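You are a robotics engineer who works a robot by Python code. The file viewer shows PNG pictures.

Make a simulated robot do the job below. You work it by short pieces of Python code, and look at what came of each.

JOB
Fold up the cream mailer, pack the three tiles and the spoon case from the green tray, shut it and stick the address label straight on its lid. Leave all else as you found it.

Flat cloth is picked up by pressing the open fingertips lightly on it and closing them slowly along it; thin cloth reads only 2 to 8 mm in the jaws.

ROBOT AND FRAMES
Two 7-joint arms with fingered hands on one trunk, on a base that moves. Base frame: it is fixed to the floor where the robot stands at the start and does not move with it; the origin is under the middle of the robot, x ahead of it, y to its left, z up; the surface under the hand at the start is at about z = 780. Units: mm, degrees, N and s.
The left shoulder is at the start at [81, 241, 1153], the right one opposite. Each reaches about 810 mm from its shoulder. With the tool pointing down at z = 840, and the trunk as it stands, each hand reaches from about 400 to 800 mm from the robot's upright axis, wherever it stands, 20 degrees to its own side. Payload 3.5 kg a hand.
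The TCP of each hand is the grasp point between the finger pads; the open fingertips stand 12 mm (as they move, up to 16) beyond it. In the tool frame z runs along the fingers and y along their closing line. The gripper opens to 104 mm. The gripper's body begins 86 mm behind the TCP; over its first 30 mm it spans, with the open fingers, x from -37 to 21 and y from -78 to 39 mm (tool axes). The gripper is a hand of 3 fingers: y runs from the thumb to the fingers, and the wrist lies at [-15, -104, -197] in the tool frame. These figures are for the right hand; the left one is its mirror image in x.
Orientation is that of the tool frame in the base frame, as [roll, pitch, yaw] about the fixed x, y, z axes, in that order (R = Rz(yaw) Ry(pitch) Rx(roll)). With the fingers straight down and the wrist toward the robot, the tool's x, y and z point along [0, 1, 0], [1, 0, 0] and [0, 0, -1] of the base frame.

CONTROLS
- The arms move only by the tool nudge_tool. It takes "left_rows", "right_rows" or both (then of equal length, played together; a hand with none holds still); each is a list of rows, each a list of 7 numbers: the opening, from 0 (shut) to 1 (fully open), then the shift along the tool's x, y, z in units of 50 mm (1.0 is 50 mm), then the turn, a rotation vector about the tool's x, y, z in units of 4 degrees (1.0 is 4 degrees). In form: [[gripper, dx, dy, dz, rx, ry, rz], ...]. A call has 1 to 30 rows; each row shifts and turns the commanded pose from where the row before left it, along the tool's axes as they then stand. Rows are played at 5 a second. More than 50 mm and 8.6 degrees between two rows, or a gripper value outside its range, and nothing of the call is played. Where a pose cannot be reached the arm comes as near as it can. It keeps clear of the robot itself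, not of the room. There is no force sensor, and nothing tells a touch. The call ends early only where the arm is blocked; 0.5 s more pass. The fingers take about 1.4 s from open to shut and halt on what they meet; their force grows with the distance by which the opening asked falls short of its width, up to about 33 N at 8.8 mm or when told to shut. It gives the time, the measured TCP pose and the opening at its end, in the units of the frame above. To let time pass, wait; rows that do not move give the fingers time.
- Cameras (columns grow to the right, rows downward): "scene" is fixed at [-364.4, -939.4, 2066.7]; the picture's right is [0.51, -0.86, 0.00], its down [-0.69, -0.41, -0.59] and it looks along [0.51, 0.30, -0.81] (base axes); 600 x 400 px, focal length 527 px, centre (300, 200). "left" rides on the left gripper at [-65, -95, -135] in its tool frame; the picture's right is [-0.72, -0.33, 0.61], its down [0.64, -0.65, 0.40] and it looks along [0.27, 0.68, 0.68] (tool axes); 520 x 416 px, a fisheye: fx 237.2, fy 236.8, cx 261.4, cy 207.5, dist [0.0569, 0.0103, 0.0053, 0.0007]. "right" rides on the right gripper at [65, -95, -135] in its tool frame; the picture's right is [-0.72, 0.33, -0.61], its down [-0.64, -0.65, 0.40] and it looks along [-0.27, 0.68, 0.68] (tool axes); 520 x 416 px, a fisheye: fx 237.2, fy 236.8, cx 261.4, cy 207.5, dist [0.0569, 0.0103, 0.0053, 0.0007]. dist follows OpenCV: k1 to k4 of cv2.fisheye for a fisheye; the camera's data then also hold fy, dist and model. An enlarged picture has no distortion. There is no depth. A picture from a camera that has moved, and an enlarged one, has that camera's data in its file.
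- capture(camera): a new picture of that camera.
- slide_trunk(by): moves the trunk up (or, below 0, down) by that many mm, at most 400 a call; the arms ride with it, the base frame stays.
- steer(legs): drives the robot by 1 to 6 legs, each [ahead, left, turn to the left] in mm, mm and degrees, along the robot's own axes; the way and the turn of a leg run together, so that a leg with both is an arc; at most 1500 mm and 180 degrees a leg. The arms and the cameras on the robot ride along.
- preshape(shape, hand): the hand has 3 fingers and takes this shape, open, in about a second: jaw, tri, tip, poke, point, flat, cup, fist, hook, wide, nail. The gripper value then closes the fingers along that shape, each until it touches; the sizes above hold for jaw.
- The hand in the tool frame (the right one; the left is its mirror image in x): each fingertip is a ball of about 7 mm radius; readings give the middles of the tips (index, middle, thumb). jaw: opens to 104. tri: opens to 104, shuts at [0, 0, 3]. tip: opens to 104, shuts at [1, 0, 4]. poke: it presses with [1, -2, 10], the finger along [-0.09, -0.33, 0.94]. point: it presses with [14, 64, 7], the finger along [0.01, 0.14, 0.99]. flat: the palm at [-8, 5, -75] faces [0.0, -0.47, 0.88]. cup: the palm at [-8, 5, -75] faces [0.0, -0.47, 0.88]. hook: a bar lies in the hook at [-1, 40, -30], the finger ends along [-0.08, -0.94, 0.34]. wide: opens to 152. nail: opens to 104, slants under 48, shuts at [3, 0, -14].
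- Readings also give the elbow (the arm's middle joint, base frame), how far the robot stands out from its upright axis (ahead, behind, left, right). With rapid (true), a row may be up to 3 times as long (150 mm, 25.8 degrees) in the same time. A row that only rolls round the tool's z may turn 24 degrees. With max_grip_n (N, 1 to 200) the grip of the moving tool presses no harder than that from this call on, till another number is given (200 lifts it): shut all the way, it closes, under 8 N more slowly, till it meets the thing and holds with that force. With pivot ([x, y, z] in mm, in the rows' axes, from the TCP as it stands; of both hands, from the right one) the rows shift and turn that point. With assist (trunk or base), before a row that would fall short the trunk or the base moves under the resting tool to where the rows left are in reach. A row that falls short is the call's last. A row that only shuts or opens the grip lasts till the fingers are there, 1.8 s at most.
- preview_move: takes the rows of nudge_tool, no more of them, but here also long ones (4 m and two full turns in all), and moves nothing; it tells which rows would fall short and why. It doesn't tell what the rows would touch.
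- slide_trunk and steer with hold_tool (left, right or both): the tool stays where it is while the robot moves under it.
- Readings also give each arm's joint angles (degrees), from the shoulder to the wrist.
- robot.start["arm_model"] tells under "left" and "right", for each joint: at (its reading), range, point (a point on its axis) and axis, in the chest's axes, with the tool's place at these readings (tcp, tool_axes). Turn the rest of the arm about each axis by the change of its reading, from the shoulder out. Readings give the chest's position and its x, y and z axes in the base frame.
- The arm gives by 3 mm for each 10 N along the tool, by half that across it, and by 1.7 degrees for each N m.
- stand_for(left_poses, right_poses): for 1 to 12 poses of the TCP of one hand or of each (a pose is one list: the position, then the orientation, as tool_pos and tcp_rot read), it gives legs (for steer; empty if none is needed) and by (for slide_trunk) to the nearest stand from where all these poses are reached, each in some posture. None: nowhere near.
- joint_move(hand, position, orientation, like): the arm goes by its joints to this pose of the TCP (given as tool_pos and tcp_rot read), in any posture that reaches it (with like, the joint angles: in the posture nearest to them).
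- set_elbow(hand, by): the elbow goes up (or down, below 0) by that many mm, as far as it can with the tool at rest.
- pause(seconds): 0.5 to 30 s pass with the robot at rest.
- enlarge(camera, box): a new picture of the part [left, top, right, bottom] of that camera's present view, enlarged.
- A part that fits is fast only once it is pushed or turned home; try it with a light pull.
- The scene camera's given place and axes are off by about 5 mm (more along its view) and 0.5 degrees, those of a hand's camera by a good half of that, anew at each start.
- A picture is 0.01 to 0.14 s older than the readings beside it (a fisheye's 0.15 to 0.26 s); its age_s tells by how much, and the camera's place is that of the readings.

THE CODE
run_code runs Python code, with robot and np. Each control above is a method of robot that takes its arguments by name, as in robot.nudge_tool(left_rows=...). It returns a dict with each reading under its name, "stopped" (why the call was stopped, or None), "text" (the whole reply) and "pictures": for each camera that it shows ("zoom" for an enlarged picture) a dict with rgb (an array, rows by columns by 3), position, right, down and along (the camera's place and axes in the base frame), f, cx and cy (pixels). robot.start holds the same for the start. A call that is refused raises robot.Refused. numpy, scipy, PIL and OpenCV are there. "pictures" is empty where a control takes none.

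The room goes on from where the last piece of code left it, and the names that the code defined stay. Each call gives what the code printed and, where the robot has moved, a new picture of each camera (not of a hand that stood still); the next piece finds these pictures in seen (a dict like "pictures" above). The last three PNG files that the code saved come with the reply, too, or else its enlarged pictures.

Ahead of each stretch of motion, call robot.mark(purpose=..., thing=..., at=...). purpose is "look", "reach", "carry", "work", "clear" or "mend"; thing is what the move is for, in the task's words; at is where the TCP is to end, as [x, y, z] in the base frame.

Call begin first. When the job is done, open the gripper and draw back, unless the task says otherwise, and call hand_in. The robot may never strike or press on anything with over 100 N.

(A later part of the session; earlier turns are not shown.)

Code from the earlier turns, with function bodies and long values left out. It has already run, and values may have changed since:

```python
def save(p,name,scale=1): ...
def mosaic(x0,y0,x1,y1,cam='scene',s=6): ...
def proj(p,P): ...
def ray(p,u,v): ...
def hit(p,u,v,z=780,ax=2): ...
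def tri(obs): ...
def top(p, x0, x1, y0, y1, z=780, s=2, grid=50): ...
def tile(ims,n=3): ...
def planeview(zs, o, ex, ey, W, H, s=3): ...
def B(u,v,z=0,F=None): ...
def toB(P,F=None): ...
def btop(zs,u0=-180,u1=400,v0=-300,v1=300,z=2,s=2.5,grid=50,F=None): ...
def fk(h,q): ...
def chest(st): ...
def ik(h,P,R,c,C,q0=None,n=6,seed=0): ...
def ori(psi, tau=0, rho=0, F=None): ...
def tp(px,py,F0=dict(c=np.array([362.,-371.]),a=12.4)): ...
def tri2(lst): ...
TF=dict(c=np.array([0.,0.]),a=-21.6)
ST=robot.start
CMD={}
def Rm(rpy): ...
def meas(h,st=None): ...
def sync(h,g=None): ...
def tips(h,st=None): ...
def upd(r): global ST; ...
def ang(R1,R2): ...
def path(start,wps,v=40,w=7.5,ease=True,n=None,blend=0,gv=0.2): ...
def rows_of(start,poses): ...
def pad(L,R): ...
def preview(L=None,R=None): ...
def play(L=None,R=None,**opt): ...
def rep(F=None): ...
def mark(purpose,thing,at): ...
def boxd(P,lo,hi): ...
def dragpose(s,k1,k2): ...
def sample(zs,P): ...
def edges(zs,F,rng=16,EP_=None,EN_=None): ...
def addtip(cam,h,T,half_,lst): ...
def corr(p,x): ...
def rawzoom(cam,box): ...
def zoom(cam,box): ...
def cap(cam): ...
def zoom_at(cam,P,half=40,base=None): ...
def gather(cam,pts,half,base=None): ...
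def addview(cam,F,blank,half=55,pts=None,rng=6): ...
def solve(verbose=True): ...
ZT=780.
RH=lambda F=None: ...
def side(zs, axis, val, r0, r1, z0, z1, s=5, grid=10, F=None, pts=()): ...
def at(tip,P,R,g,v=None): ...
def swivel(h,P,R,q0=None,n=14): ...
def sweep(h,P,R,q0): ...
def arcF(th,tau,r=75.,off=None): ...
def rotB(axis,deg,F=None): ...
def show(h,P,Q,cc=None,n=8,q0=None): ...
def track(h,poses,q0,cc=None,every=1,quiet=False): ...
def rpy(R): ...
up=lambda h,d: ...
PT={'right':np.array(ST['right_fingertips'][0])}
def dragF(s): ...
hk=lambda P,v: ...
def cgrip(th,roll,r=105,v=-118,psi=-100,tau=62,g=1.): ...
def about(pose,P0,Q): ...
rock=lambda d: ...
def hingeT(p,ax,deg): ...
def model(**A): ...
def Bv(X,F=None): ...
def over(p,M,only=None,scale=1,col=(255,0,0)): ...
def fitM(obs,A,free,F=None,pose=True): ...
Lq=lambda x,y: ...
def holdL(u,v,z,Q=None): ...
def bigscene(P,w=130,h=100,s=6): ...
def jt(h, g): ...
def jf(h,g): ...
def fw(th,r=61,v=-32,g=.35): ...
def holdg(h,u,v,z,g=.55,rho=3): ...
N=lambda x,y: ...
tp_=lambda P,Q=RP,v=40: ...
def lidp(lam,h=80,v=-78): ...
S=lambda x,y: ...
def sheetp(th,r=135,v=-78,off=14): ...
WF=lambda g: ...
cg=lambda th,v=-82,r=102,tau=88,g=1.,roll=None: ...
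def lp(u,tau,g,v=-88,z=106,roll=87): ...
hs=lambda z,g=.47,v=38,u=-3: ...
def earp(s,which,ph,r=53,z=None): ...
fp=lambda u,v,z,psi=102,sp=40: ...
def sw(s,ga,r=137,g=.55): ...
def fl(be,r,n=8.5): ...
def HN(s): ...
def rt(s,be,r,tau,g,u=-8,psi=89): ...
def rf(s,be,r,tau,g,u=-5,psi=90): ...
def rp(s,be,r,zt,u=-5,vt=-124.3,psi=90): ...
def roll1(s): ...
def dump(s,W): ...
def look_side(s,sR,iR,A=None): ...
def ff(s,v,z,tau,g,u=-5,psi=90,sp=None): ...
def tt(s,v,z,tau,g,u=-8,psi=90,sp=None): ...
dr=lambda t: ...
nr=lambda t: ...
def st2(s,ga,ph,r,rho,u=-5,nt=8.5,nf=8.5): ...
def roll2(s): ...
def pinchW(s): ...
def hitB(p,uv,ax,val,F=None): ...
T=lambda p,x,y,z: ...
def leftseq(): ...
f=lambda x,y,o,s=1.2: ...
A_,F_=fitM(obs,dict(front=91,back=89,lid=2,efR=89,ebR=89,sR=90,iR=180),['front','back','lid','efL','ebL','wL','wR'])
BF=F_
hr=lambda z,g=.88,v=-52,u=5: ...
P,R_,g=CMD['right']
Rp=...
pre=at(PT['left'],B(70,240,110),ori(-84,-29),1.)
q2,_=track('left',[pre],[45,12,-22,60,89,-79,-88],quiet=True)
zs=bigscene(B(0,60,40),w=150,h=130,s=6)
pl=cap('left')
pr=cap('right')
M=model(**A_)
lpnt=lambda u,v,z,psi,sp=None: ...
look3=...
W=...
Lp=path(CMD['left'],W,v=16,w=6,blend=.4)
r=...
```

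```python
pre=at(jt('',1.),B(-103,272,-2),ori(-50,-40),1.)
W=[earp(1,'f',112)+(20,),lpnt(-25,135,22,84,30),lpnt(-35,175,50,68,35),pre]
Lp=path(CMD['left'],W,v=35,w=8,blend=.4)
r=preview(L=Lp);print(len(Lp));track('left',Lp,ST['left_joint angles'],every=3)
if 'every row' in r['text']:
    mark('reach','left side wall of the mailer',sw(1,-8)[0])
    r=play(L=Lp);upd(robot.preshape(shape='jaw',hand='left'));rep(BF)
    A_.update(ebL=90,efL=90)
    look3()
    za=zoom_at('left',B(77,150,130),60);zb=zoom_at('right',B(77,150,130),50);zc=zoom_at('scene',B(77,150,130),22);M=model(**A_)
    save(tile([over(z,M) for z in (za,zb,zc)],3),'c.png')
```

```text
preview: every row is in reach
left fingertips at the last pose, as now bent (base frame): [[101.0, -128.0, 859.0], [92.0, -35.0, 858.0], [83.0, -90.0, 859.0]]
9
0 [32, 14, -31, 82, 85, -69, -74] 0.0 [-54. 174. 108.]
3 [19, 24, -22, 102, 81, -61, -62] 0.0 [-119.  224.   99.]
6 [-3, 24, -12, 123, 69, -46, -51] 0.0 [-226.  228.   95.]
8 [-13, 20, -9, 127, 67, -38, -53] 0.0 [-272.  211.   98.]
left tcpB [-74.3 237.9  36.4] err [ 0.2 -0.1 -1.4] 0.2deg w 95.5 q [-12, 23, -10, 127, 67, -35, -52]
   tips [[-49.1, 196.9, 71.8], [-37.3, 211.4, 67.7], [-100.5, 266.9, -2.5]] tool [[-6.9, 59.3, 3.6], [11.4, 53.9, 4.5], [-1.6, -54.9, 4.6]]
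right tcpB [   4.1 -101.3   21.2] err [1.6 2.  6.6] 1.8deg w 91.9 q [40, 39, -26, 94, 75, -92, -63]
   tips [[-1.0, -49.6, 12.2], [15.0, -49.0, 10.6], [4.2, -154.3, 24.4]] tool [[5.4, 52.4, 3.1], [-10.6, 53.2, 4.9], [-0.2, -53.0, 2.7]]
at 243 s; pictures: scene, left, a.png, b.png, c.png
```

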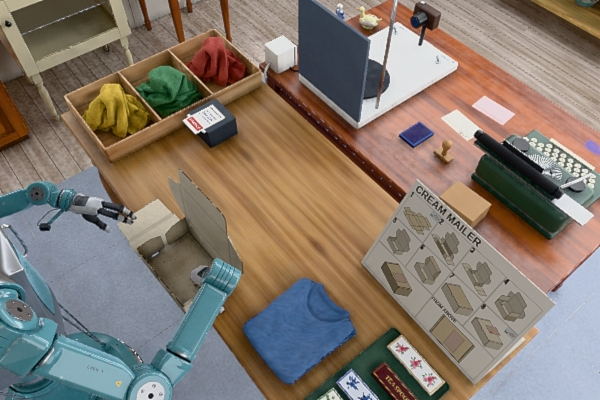

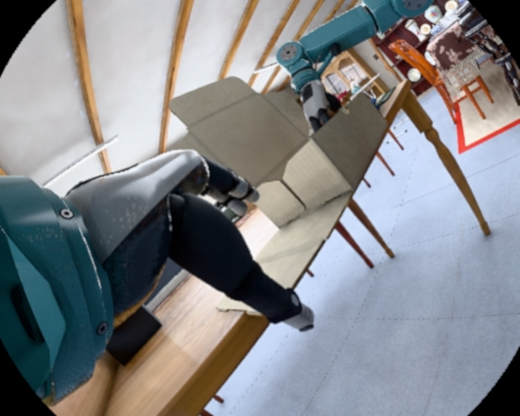

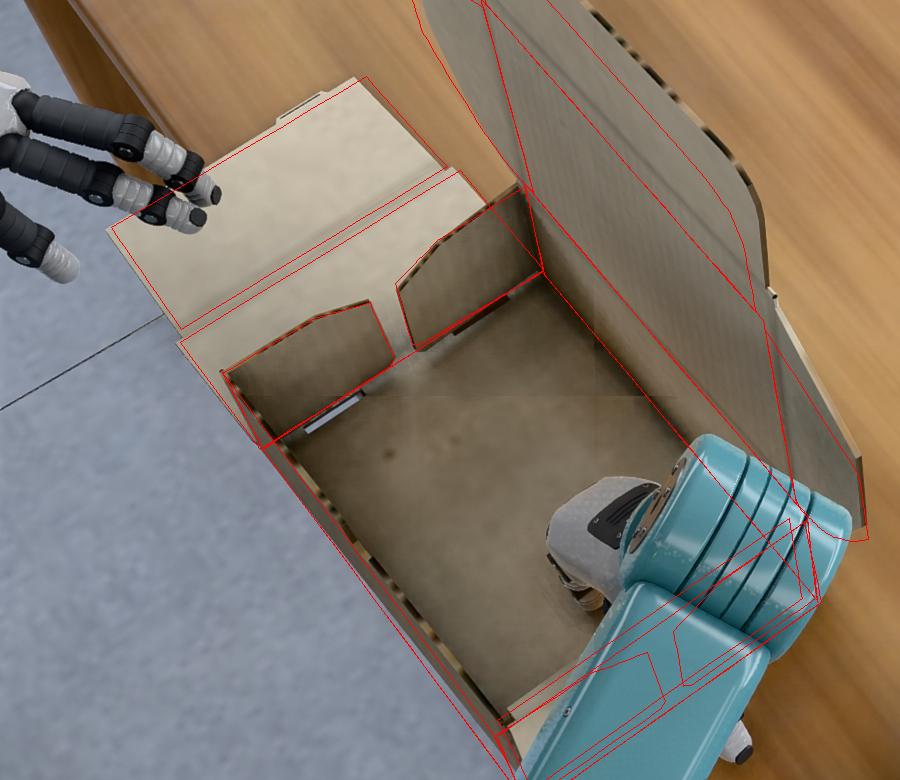

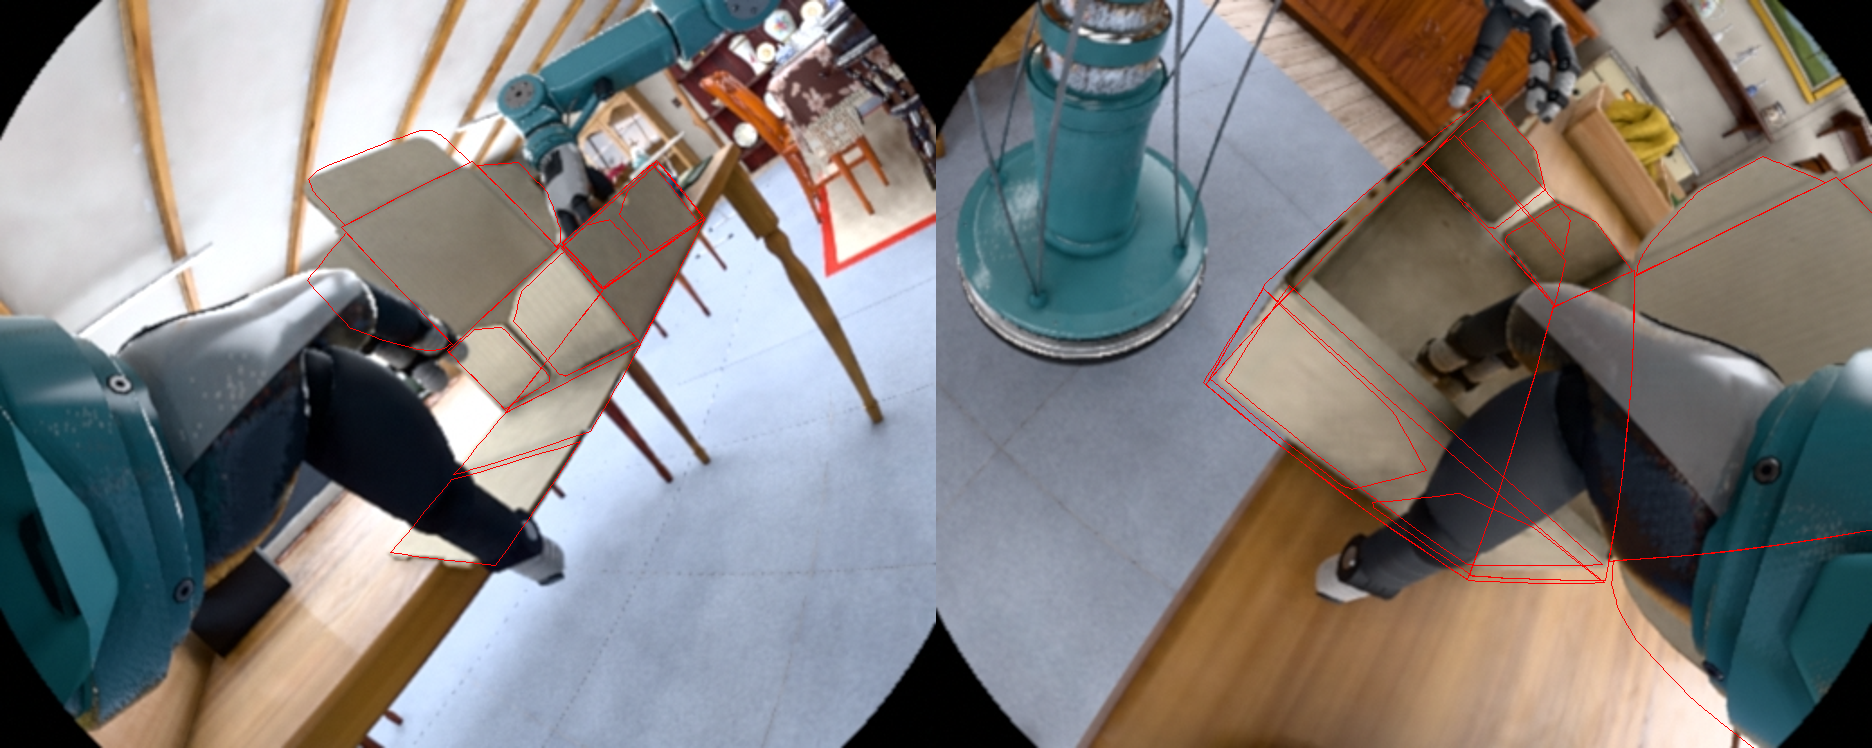

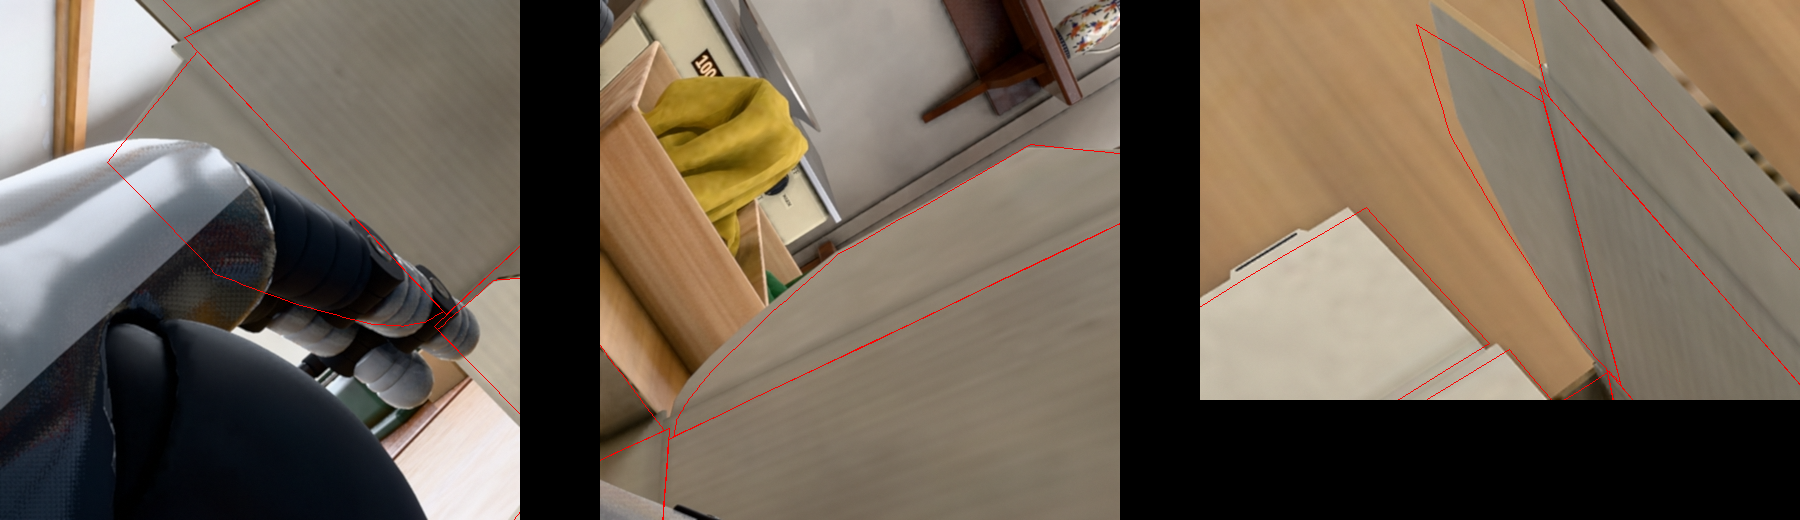

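```python
arcL=[sw(1,t) for t in (-8,-2,5,13,22,31,40,49,58,66,74,80,84,86)]
W=[at(jt('',.75),B(-88,262,-17),ori(-50,-40),.75),arcL[0]]
Lp=path(CMD['left'],W,v=20,gv=.12,ease=False)+arcL[1:]
r=preview(L=Lp);print(len(Lp));track('left',Lp,ST['left_joint angles'],every=3)
if 'every row' in r['text']:
    mark('work','left side wall of the mailer',arcL[-1][0])
    r=play(L=Lp);rep(BF)
    A_.update(sL=82,iL=11,wL=2)
    look3()
```

```text
preview: every row is in reach
left fingertips at the last pose, as now bent (base frame): [[93.0, -273.0, 981.0], [109.0, -280.0, 980.0], [127.0, -189.0, 905.0]]
17
0 [-12, 22, -11, 125, 68, -34, -54] 0.0 [-266.  220.  100.]
3 [-5, 21, -14, 117, 71, -34, -57] 0.0 [-237.  212.   90.]
6 [1, 24, -13, 121, 73, -43, -50] 0.0 [-203.  231.   93.]
9 [23, 25, -18, 112, 89, -62, -53] 0.0 [-100.  233.  108.]
12 [36, 19, -24, 104, 91, -68, -51] 0.0 [-37. 199. 124.]
15 [39, 14, -28, 103, 85, -66, -47] 0.0 [-21. 173. 127.]
16 [40, 13, -29, 102, 85, -65, -47] 0.0 [-19. 170. 127.]
left tcpB [ -8.7  99.8 164.6] err [-1.6  0.2  0.4] 0.3deg w 58.0 q [40, 15, -30, 103, 85, -64, -46]
   tips [[-12.7, 69.5, 185.2], [3.1, 70.9, 184.5], [-8.6, 126.3, 138.6]] tool [[-5.3, 36.3, 3.4], [10.6, 35.3, 3.5], [1.2, -37.0, 3.0]]
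right tcpB [   5.8 -101.4   20.6] err [3.3 2.  6. ] 2.1deg w 91.3 q [40, 39, -26, 94, 74, -91, -63]
   tips [[1.3, -49.6, 11.5], [18.1, -49.8, 10.8], [5.3, -154.3, 23.9]] tool [[5.4, 52.4, 3.1], [-11.4, 52.5, 4.1], [-0.2, -53.0, 2.7]]
at 250 s; pictures: scene, left, a.png, b.png
```

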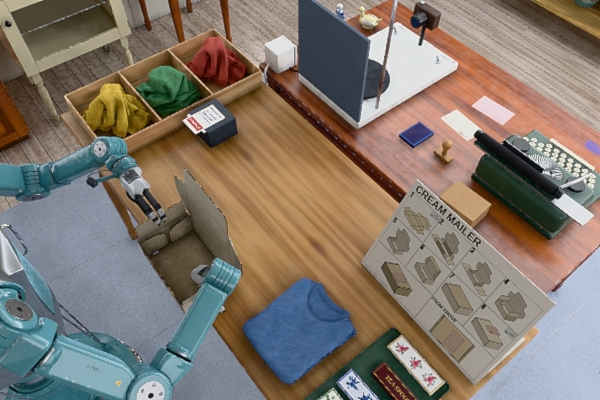

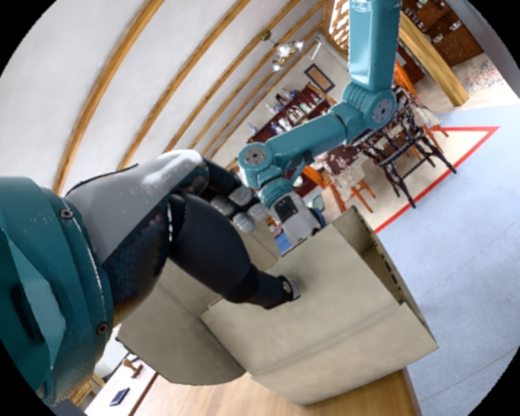

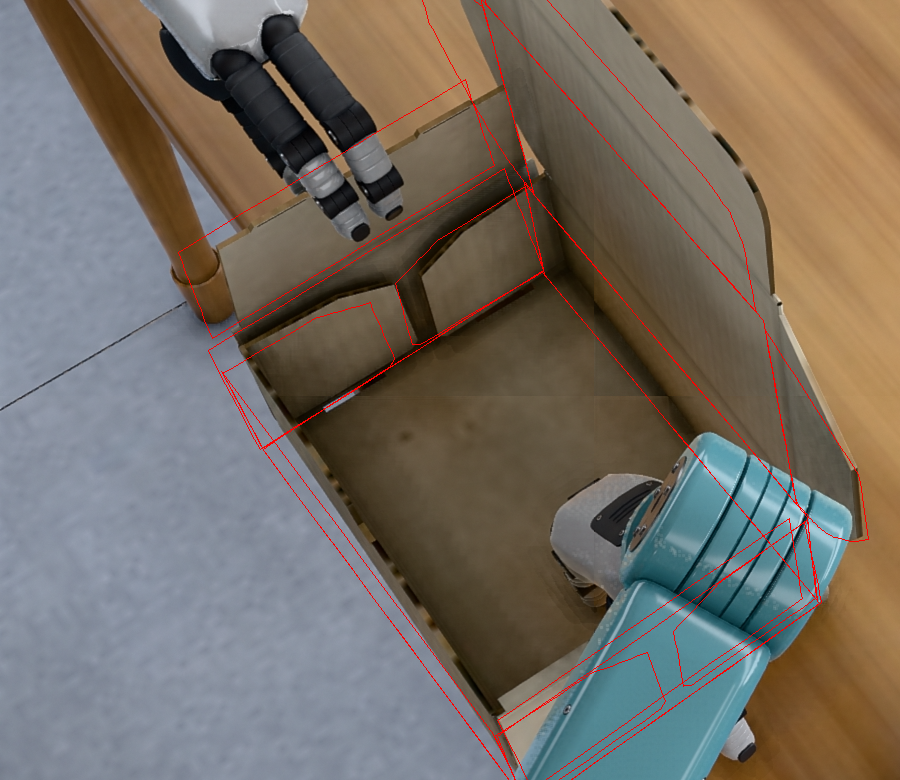

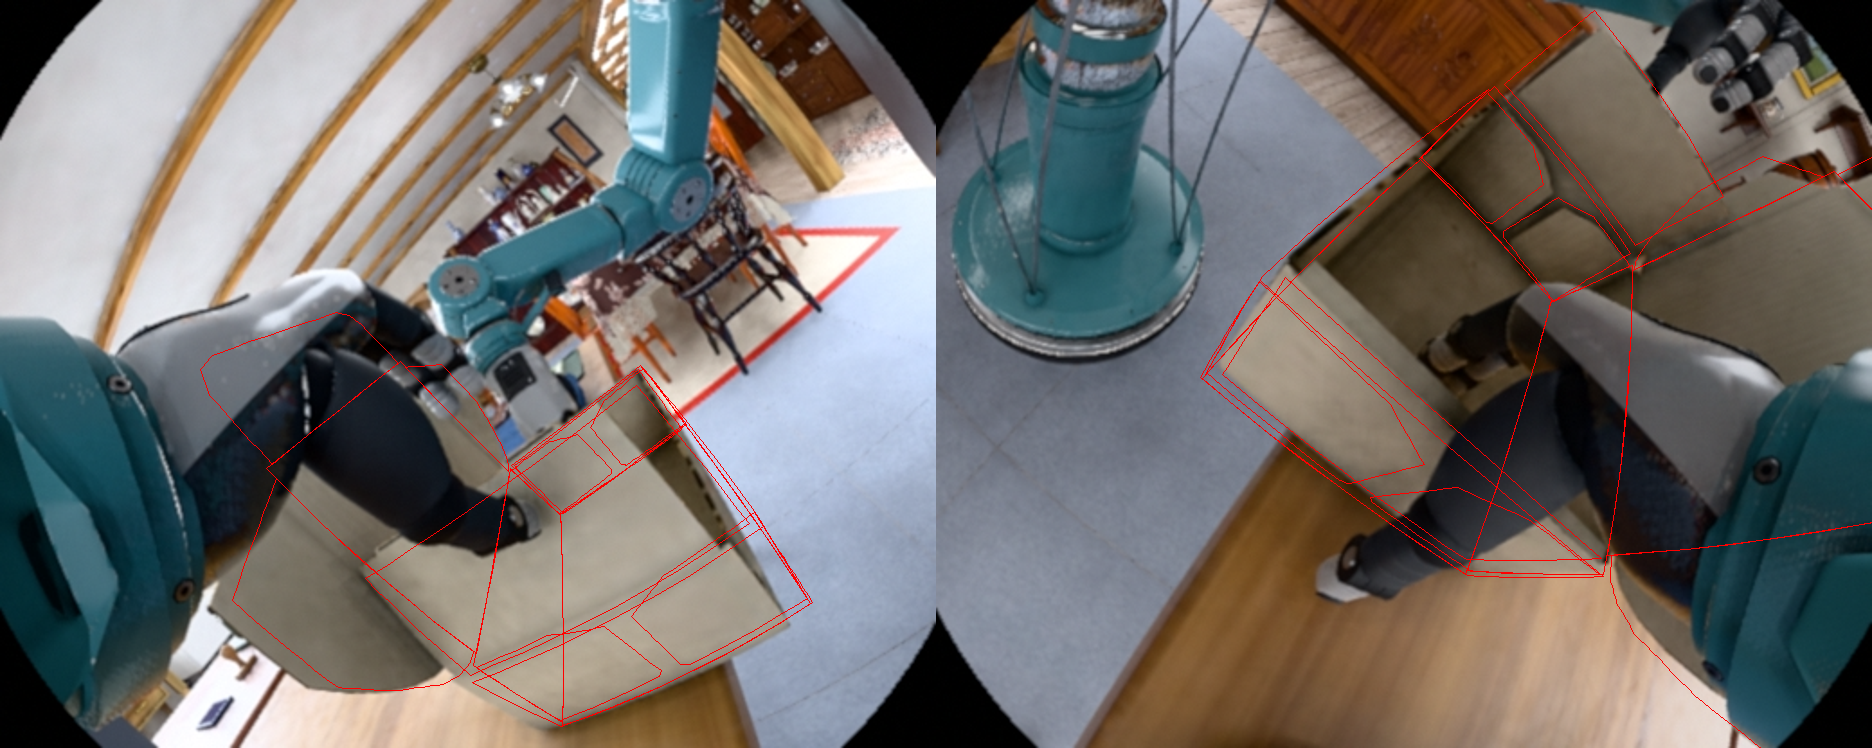

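```python
obs=[(zs,'iL',1,f(219,250,0,1)),(zs,'iL',2,f(500,92,0,1)),(zs,'sL',1,f(236,338,0,1)),(zs,'sL',2,f(535,162,0,1)),
(pl,'sL',0,f(790,626,0,1.8)),(pl,'sL',3,f(555,728,0,1.8)),(pl,'sL',1,f(733,545,0,1.8)),(pl,'iL',1,f(597,405,0,1.8)),(pl,'iL',2,f(362,570,0,1.8)),(pl,'sL',2,f(450,680,0,1.8)),(pl,'front',1,f(637,372,0,1.8)),(pr,'sR',0,f(1208,360,936,1.8)),(pr,'sR',1,f(1283,264,936,1.8))]
A_,F_=fitM(obs,A_,['sL','iL','front'])
BF=F_;print(toB(np.r_[F_['c'],ZT],TF),F_['a']-TF['a']);rep(BF)
M=model(**A_);save(over(zs,M),'a.png');save(tile([over(pl,M,scale=1.8),over(pr,M,scale=1.8)],2),'b.png')
```

```text
pose [6.9 2.4] -3.1 {'front': 93.1, 'back': 87, 'lid': 2, 'efR': 89, 'ebR': 89, 'sR': 90, 'iR': 180, 'efL': 90, 'ebL': 90, 'wL': 2, 'wR': 3, 'sL': 86.0, 'iL': 13.8} res [1.8 4.4 2.9 1.1 1.6 5.5 0.9 2.5 1.3 2.9 0.6 2.6 1.4]
[ 207.42478039 -270.38673554    0.        ] -1.6131376431987619
left tcpB [-20.9  96.4 164.6] err [-1.6  0.1  0.4] 0.3deg w 58.0 q [40, 15, -30, 103, 85, -64, -46]
   tips [[-23.3, 66.0, 185.2], [-7.6, 68.2, 184.5], [-22.3, 122.9, 138.6]] tool [[-5.3, 36.3, 3.4], [10.6, 35.3, 3.5], [1.2, -37.0, 3.0]]
right tcpB [   4.6 -103.6   20.6] err [3.2 2.2 6. ] 2.1deg w 91.3 q [40, 39, -26, 94, 74, -91, -63]
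   tips [[-2.8, -52.2, 11.5], [14.0, -51.5, 10.8], [7.0, -156.5, 23.9]] tool [[5.4, 52.4, 3.1], [-11.4, 52.5, 4.1], [-0.2, -53.0, 2.7]]
at 250 s; pictures: a.png, b.png
```

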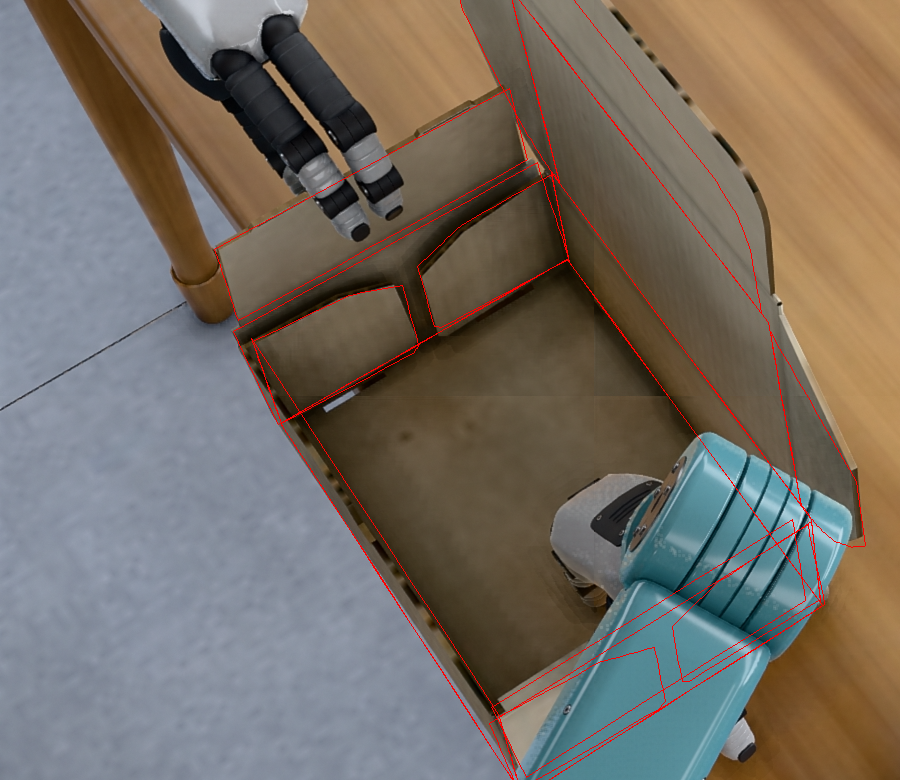

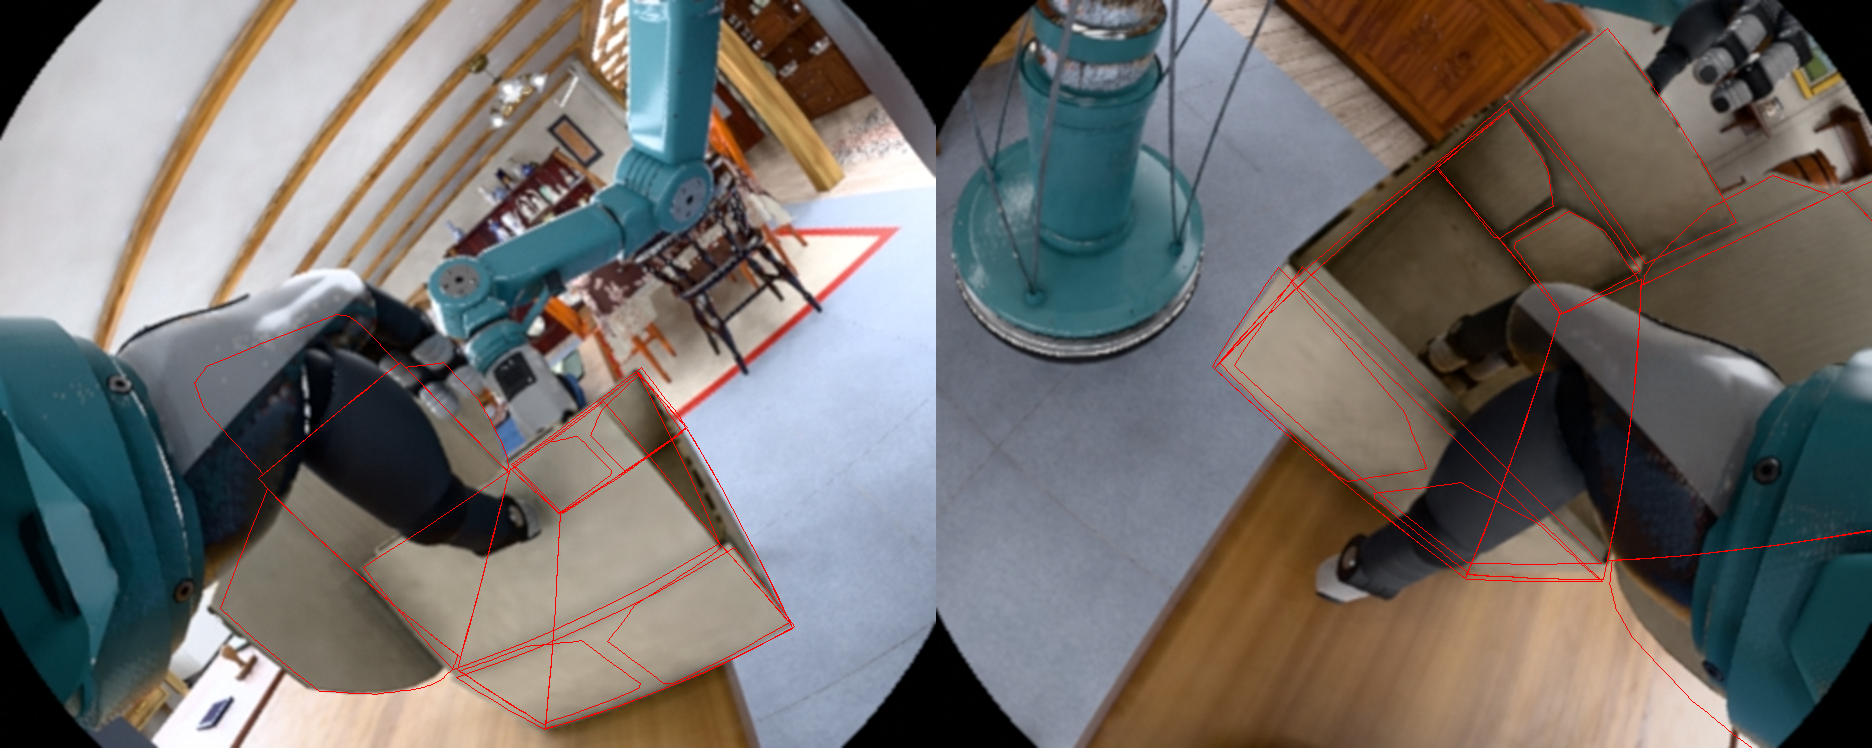

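```python
def th2(s,ga,ph,r,tau,g,u,n=8.5,psi=90):
    f=np.array([-115.8,2])+76*dr(ga)+6*dr(ga+ph/2)+r*dr(ga+ph)+n*nr(ga+ph);return tt(s,f[0],f[1],tau,g,u,psi)
W=[th2(1,ga,ph,r,-40,.55,-21,psi=87) for ga,ph,r in ((86,22,54),(85,38,53),(84,56,52),(83,74,51),(83,92,50))]
dump(1,W)
Lp=path(CMD['left'],W,v=14,w=6,blend=.4)
r=preview(L=Lp)
if 'every row' in r['text']:
    mark('work','left inner flap of the mailer',W[-1][0])
    r=play(L=Lp);rep(BF)
    A_.update(sL=83,iL=92,front=91)
    look3()
```

```text
th [-21. 112. 138.] f [-16.  56. 183.] 0.55 tau -40
th [-21.  99. 133.] f [-16.  44. 178.] 0.55 tau -40
th [-21.  87. 123.] f [-16.  32. 169.] 0.55 tau -40
th [-21.  78. 110.] f [-16.  23. 156.] 0.55 tau -40
th [-21.  72.  95.] f [-16.  17. 140.] 0.55 tau -40
preview: every row is in reach
left fingertips at the last pose, as now bent (base frame): [[77.0, -303.0, 921.0], [93.0, -308.0, 920.0], [103.0, -253.0, 875.0]]
left tcpB [-22.1  46.7 120.8] err [-2.5  0.5  0.4] 0.3deg w 55.6 q [42, 12, -41, 94, 88, -56, -53]
   tips [[-25.8, 16.4, 141.4], [-10.0, 18.0, 140.7], [-23.4, 71.6, 96.5]] tool [[-5.3, 36.3, 3.4], [10.6, 35.3, 3.5], [0.0, -34.7, 2.7]]
right tcpB [   2.1 -104.2   20.8] err [0.8 1.5 6.2] 1.9deg w 91.5 q [40, 39, -26, 94, 75, -91, -63]
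   tips [[-5.6, -52.8, 11.8], [11.2, -52.0, 10.6], [4.9, -157.1, 24.0]] tool [[5.4, 52.4, 3.1], [-11.4, 52.6, 4.6], [-0.2, -53.0, 2.7]]
at 252 s; pictures: scene, left, a.png, b.png
```

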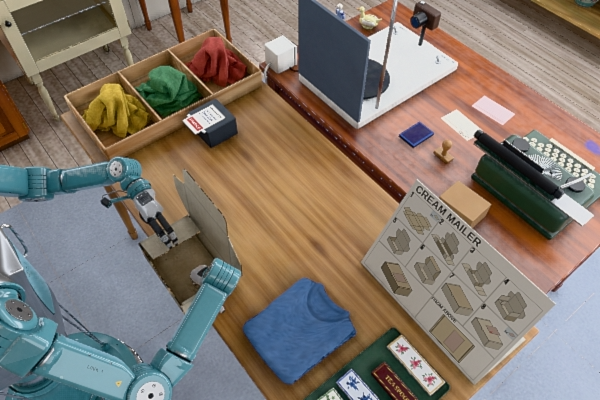

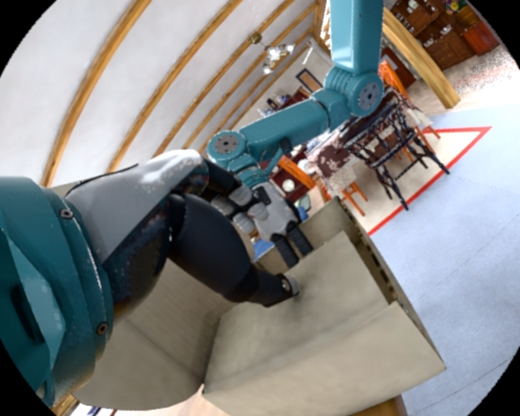

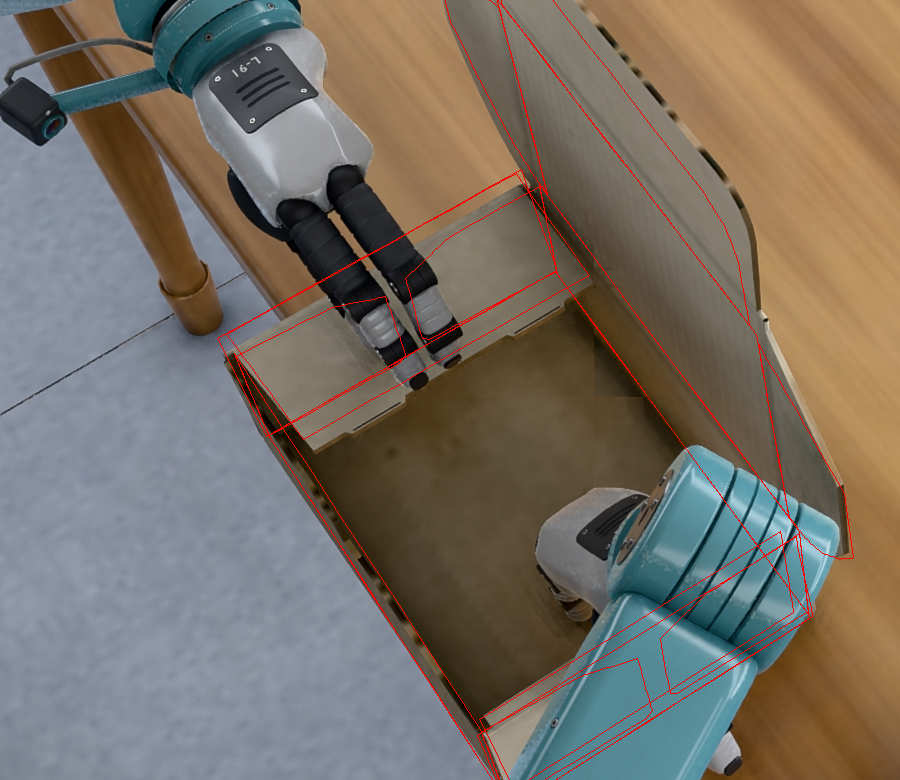

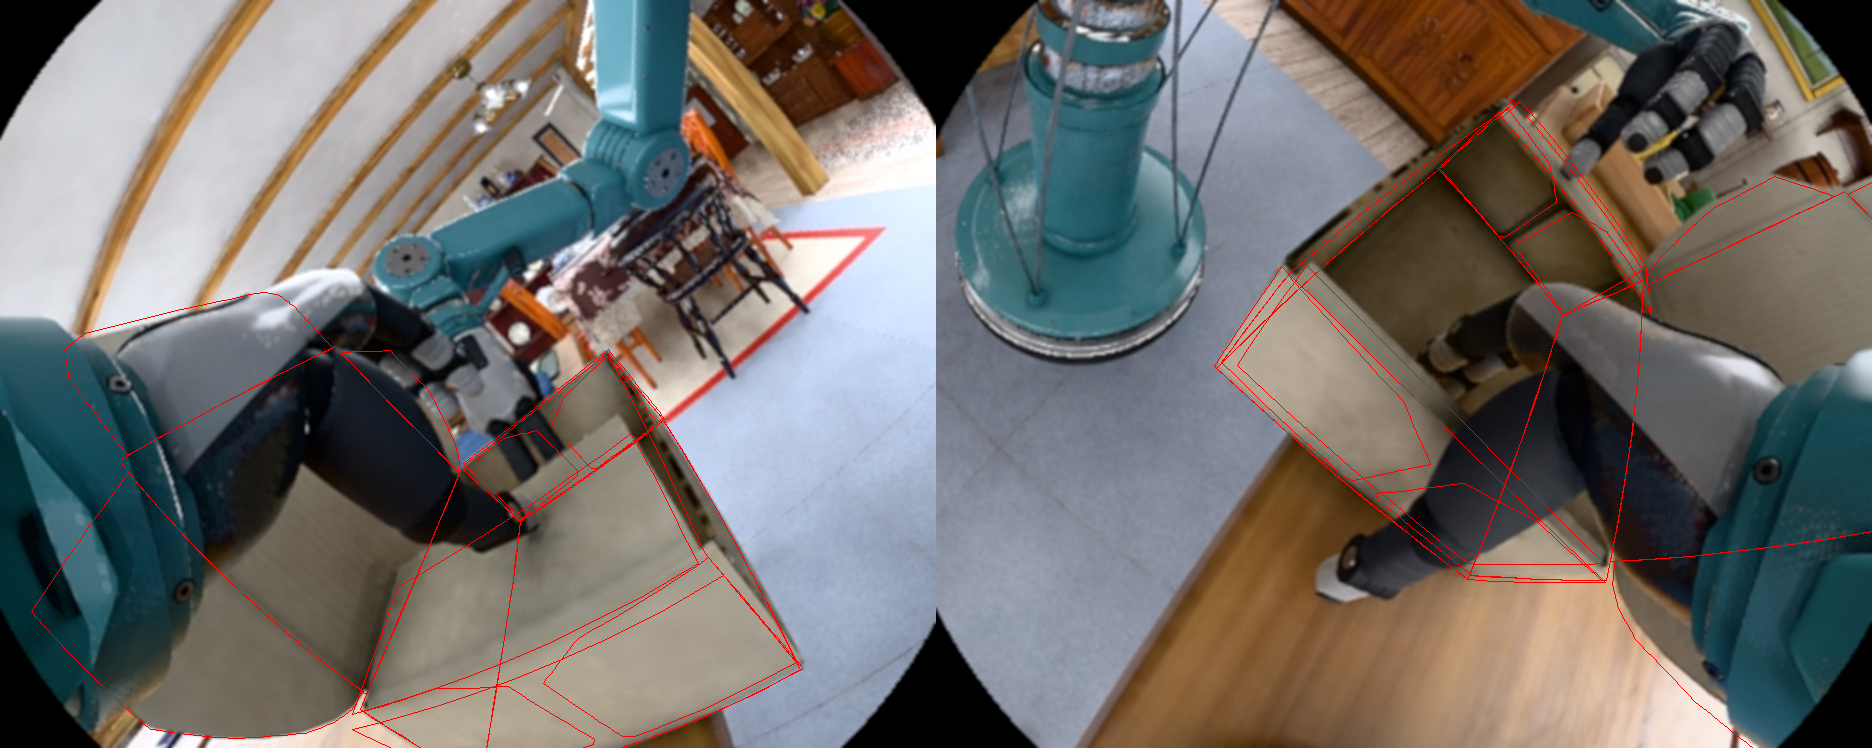

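```python
W=[th2(1,84,76,43,-43,.55,-21,psi=88),th2(1,73,67,43,-49,.55,-21,psi=89),th2(1,62,58,41,-56,.55,-20,n=12),th2(1,60,57,22,-59,.55,-14,n=19),ff(1,-143,126,-58,.55,-6),ff(1,-137,119,-58,.55,-5)]
dump(1,W)
Lp=path(CMD['left'],W,v=18,w=6,blend=.4)
r=preview(L=Lp)
if 'every row' in r['text']:
    mark('work','left inner flap of the mailer',W[-1][0])
    r=play(L=Lp);rep(BF)
    A_.update(sL=61,iL=58)
    look3()
```

```text
th [-21.  83. 105.] f [-17.  30. 154.] 0.55 tau -43
th [-21. 109. 115.] f [-18.  61. 168.] 0.55 tau -49
th [-20. 141. 117.] f [-18. 100. 176.] 0.55 tau -56
th [-14. 161. 102.] f [-12. 123. 163.] 0.55 tau -59
th [ -9. 182.  66.] f [ -6. 143. 126.] 0.55 tau -58
th [ -8. 176.  59.] f [ -5. 137. 119.] 0.55 tau -58
preview: every row is in reach
left fingertips at the last pose, as now bent (base frame): [[134.0, -196.0, 900.0], [150.0, -203.0, 899.0], [155.0, -163.0, 840.0]]
left tcpB [ -9.3 158.2  91.4] err [-1.8 -0.9  0.5] 0.3deg w 57.8 q [33, 15, -22, 77, 116, -75, -87]
   tips [[-14.7, 136.2, 120.5], [1.2, 136.7, 119.6], [-9.9, 174.8, 58.2]] tool [[-5.3, 36.3, 3.4], [10.6, 35.3, 3.5], [-0.6, -37.0, 3.3]]
right tcpB [   2.1 -104.8   20.3] err [0.7 1.  5.7] 1.8deg w 91.0 q [40, 39, -26, 94, 75, -91, -63]
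   tips [[-5.7, -53.4, 11.2], [10.6, -52.3, 10.9], [4.8, -157.7, 23.6]] tool [[5.4, 52.4, 3.1], [-10.9, 52.8, 3.6], [-0.2, -53.0, 2.7]]
at 255 s; pictures: scene, left, a.png, b.png
```

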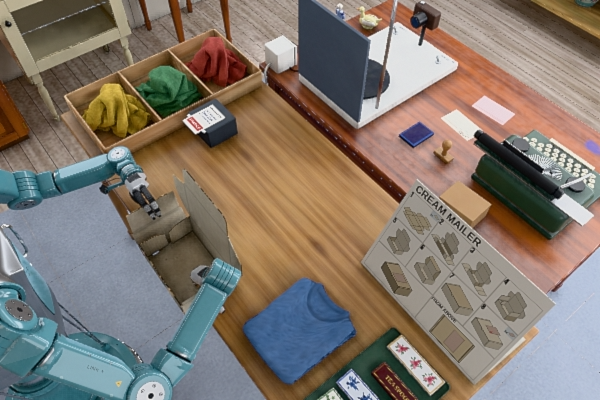

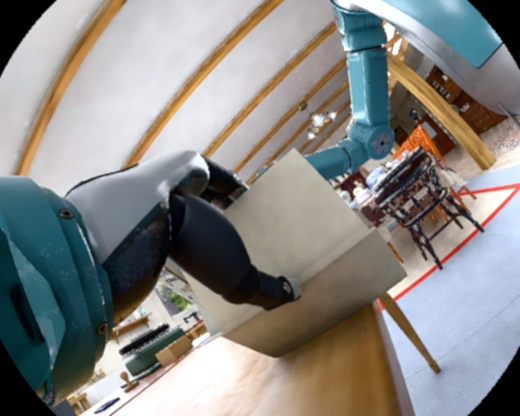

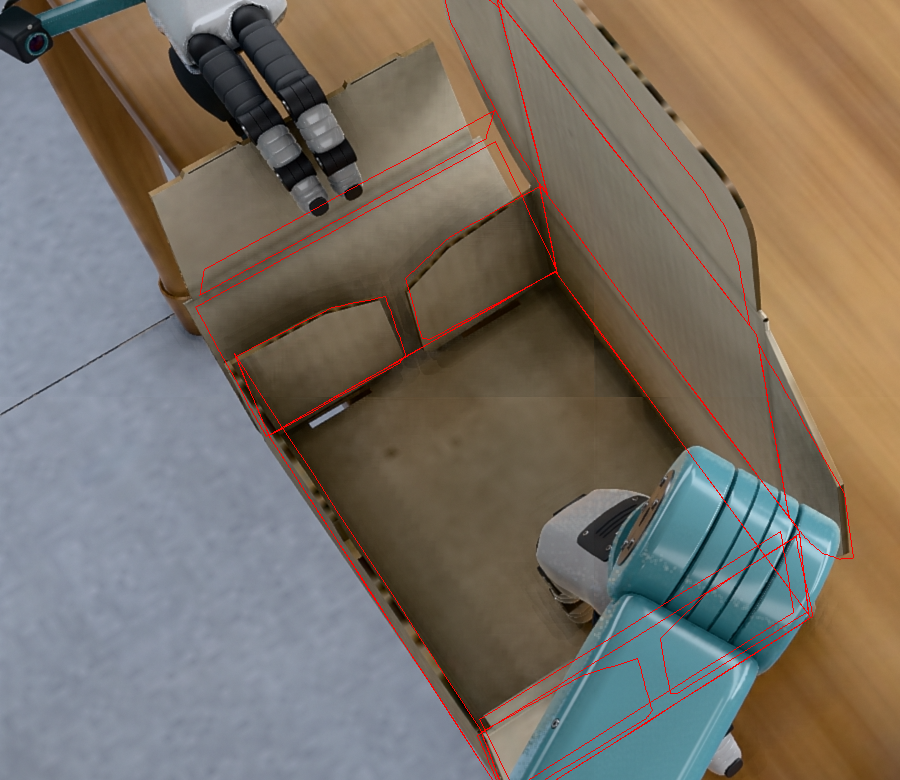

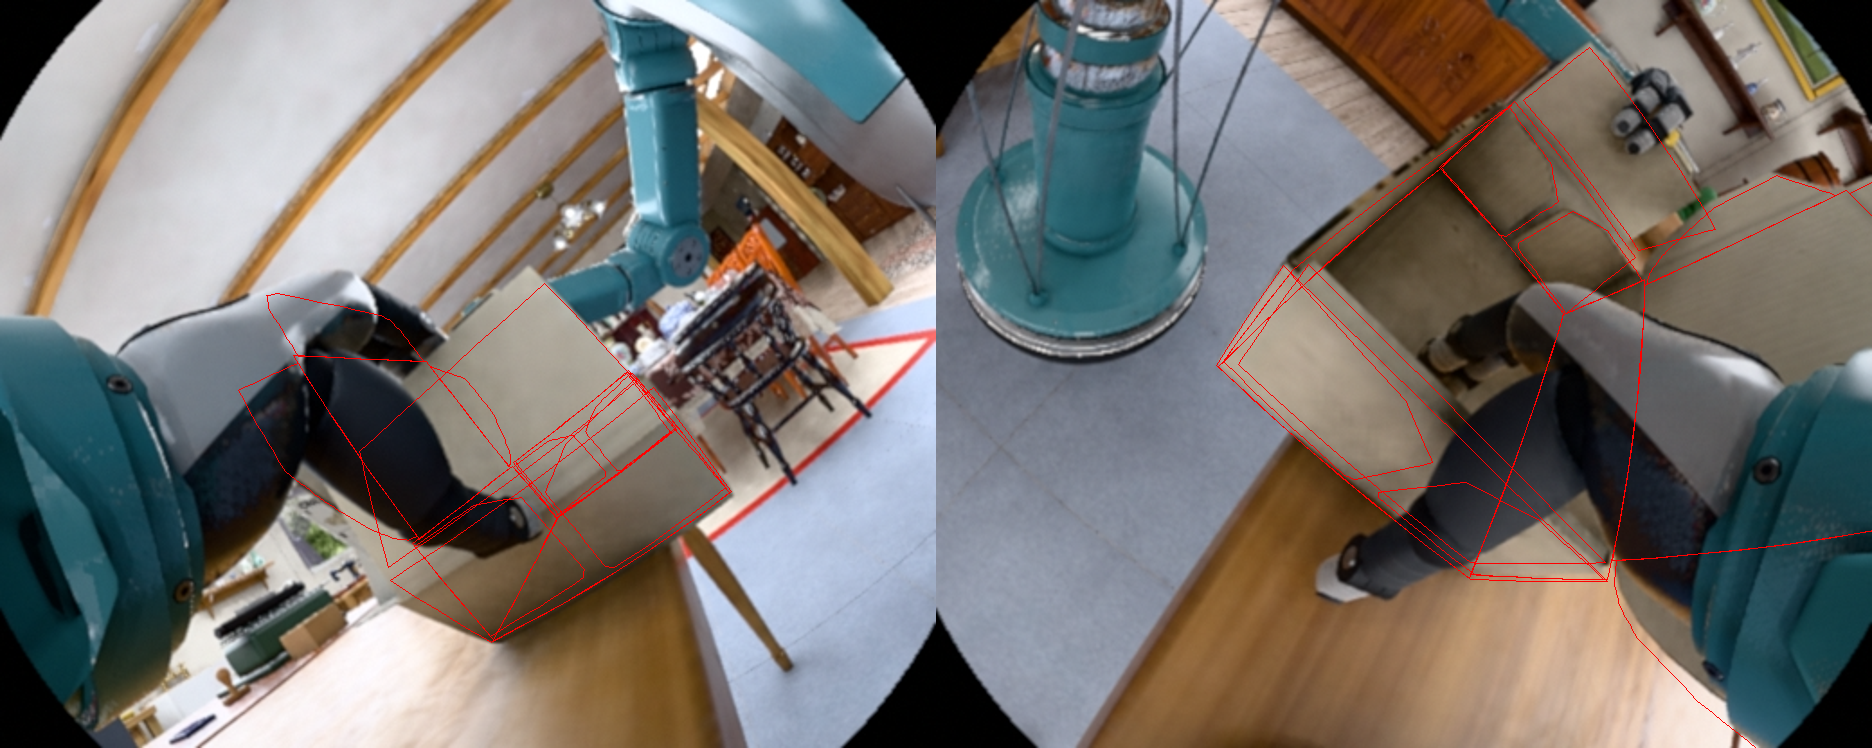

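```python
obs=[(zs,'iL',1,f(151,192,0,1)),(zs,'iL',2,f(432,42,0,1)),(zs,'sL',1,f(188,300,0,1)),(zs,'sL',2,f(478,138,0,1)),
(pl,'sL',0,f(733,493,0,1.8)),(pl,'sL',3,f(495,642,0,1.8)),(pl,'sL',1,f(677,410,0,1.8)),(pl,'iL',1,f(527,266,0,1.8)),(pl,'sL',2,f(378,605,0,1.8)),(pr,'sR',0,f(1217,364,936,1.8))]
A_,F_=fitM(obs,A_,['sL','iL'])
M=model(**A_);print(M['sL'].round(),M['iL'].round())
za=zoom_at('left',B(-8,150,135),50);zb=zoom_at('right',B(-8,150,130),25)
save(tile([za,zb],2),'a.png',1.4)
```

```text
pose [-0.6  0.3] 0.3 {'front': 91, 'back': 87, 'lid': 2, 'efR': 89, 'ebR': 89, 'sR': 90, 'iR': 180, 'efL': 90, 'ebL': 90, 'wL': 2, 'wR': 3, 'sL': 47.4, 'iL': 43.1} res [1.1 2.3 1.6 2.1 1.4 1.6 0.5 3.2 5.  0.5]
[[-78. 116.   2.]
 [-78. 167.  58.]
 [ 78. 167.  58.]
 [ 78. 116.   2.]] [[-74. 169.  64.]
 [-72. 169. 137.]
 [ 72. 169. 137.]
 [ 74. 169.  64.]]
at 255 s; pictures: a.png
```

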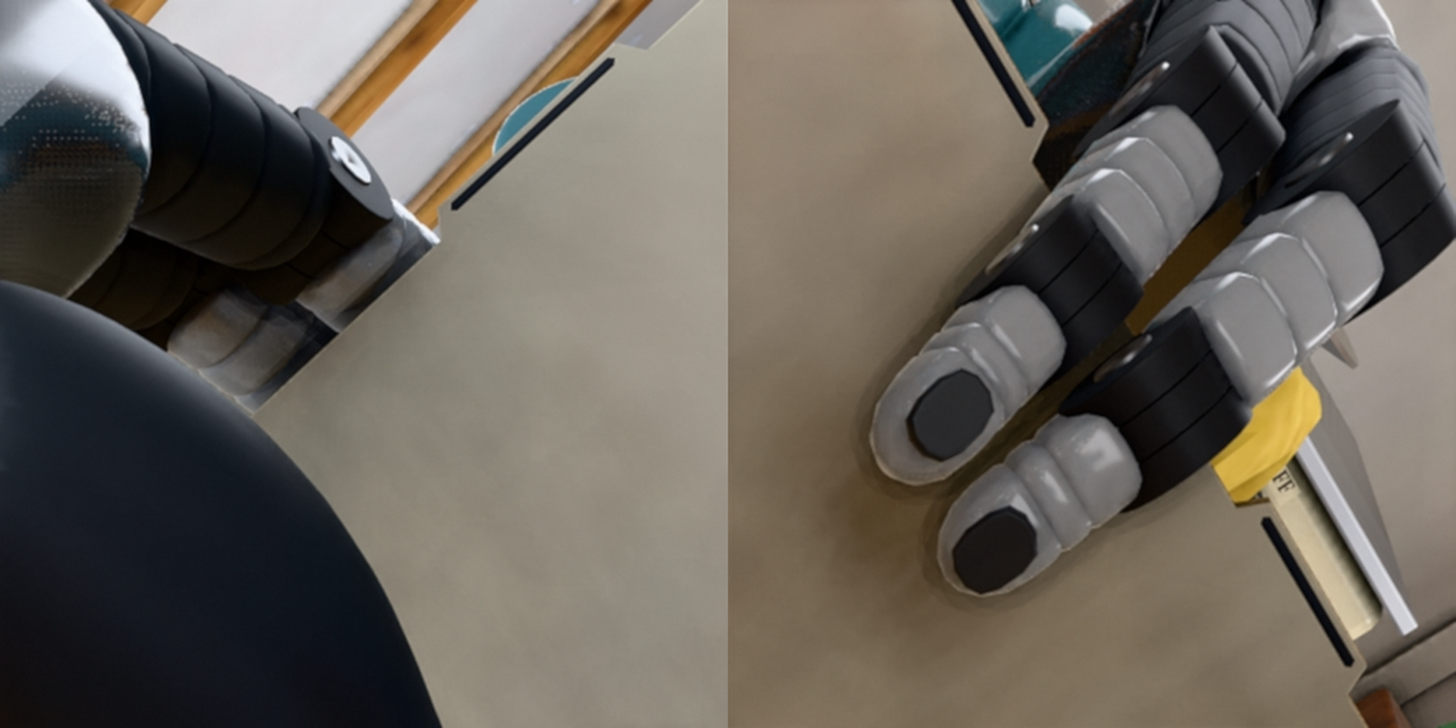

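```python
W=[ff(1,-140,142,-58,.55),ff(1,-150,160,-58,.55),ff(1,-174,160,-58,.55),ff(1,-183,142,-58,.55),ff(1,-181,120,-58,.55)]
Lp=path(CMD['left'],W,v=20,w=6,blend=.3)
r=preview(L=Lp)
if 'every row' in r['text']:
    mark('mend','left inner flap of the mailer',W[-1][0])
    r=play(L=Lp);rep(BF)
    A_.update(sL=51,iL=47)
    look3()
```

```text
preview: every row is in reach
left fingertips at the last pose, as now bent (base frame): [[152.0, -156.0, 901.0], [168.0, -162.0, 900.0], [173.0, -122.0, 839.0]]
left tcpB [ -9.6 204.2  92.6] err [-2.1  1.1  0.7] 0.3deg w 57.8 q [33, 20, -20, 76, 120, -79, -88]
   tips [[-14.9, 182.2, 121.7], [1.0, 182.7, 120.8], [-10.1, 220.8, 59.4]] tool [[-5.3, 36.3, 3.4], [10.6, 35.3, 3.5], [-0.6, -37.0, 3.3]]
right tcpB [   2.2 -105.2   20.5] err [0.8 0.6 5.9] 1.8deg w 91.1 q [40, 39, -26, 94, 75, -91, -63]
   tips [[-5.6, -53.8, 11.4], [10.7, -52.7, 11.1], [5.0, -158.1, 23.8]] tool [[5.4, 52.4, 3.1], [-10.9, 52.8, 3.6], [-0.2, -53.0, 2.7]]
at 257 s; pictures: scene, left, a.png, b.png
```

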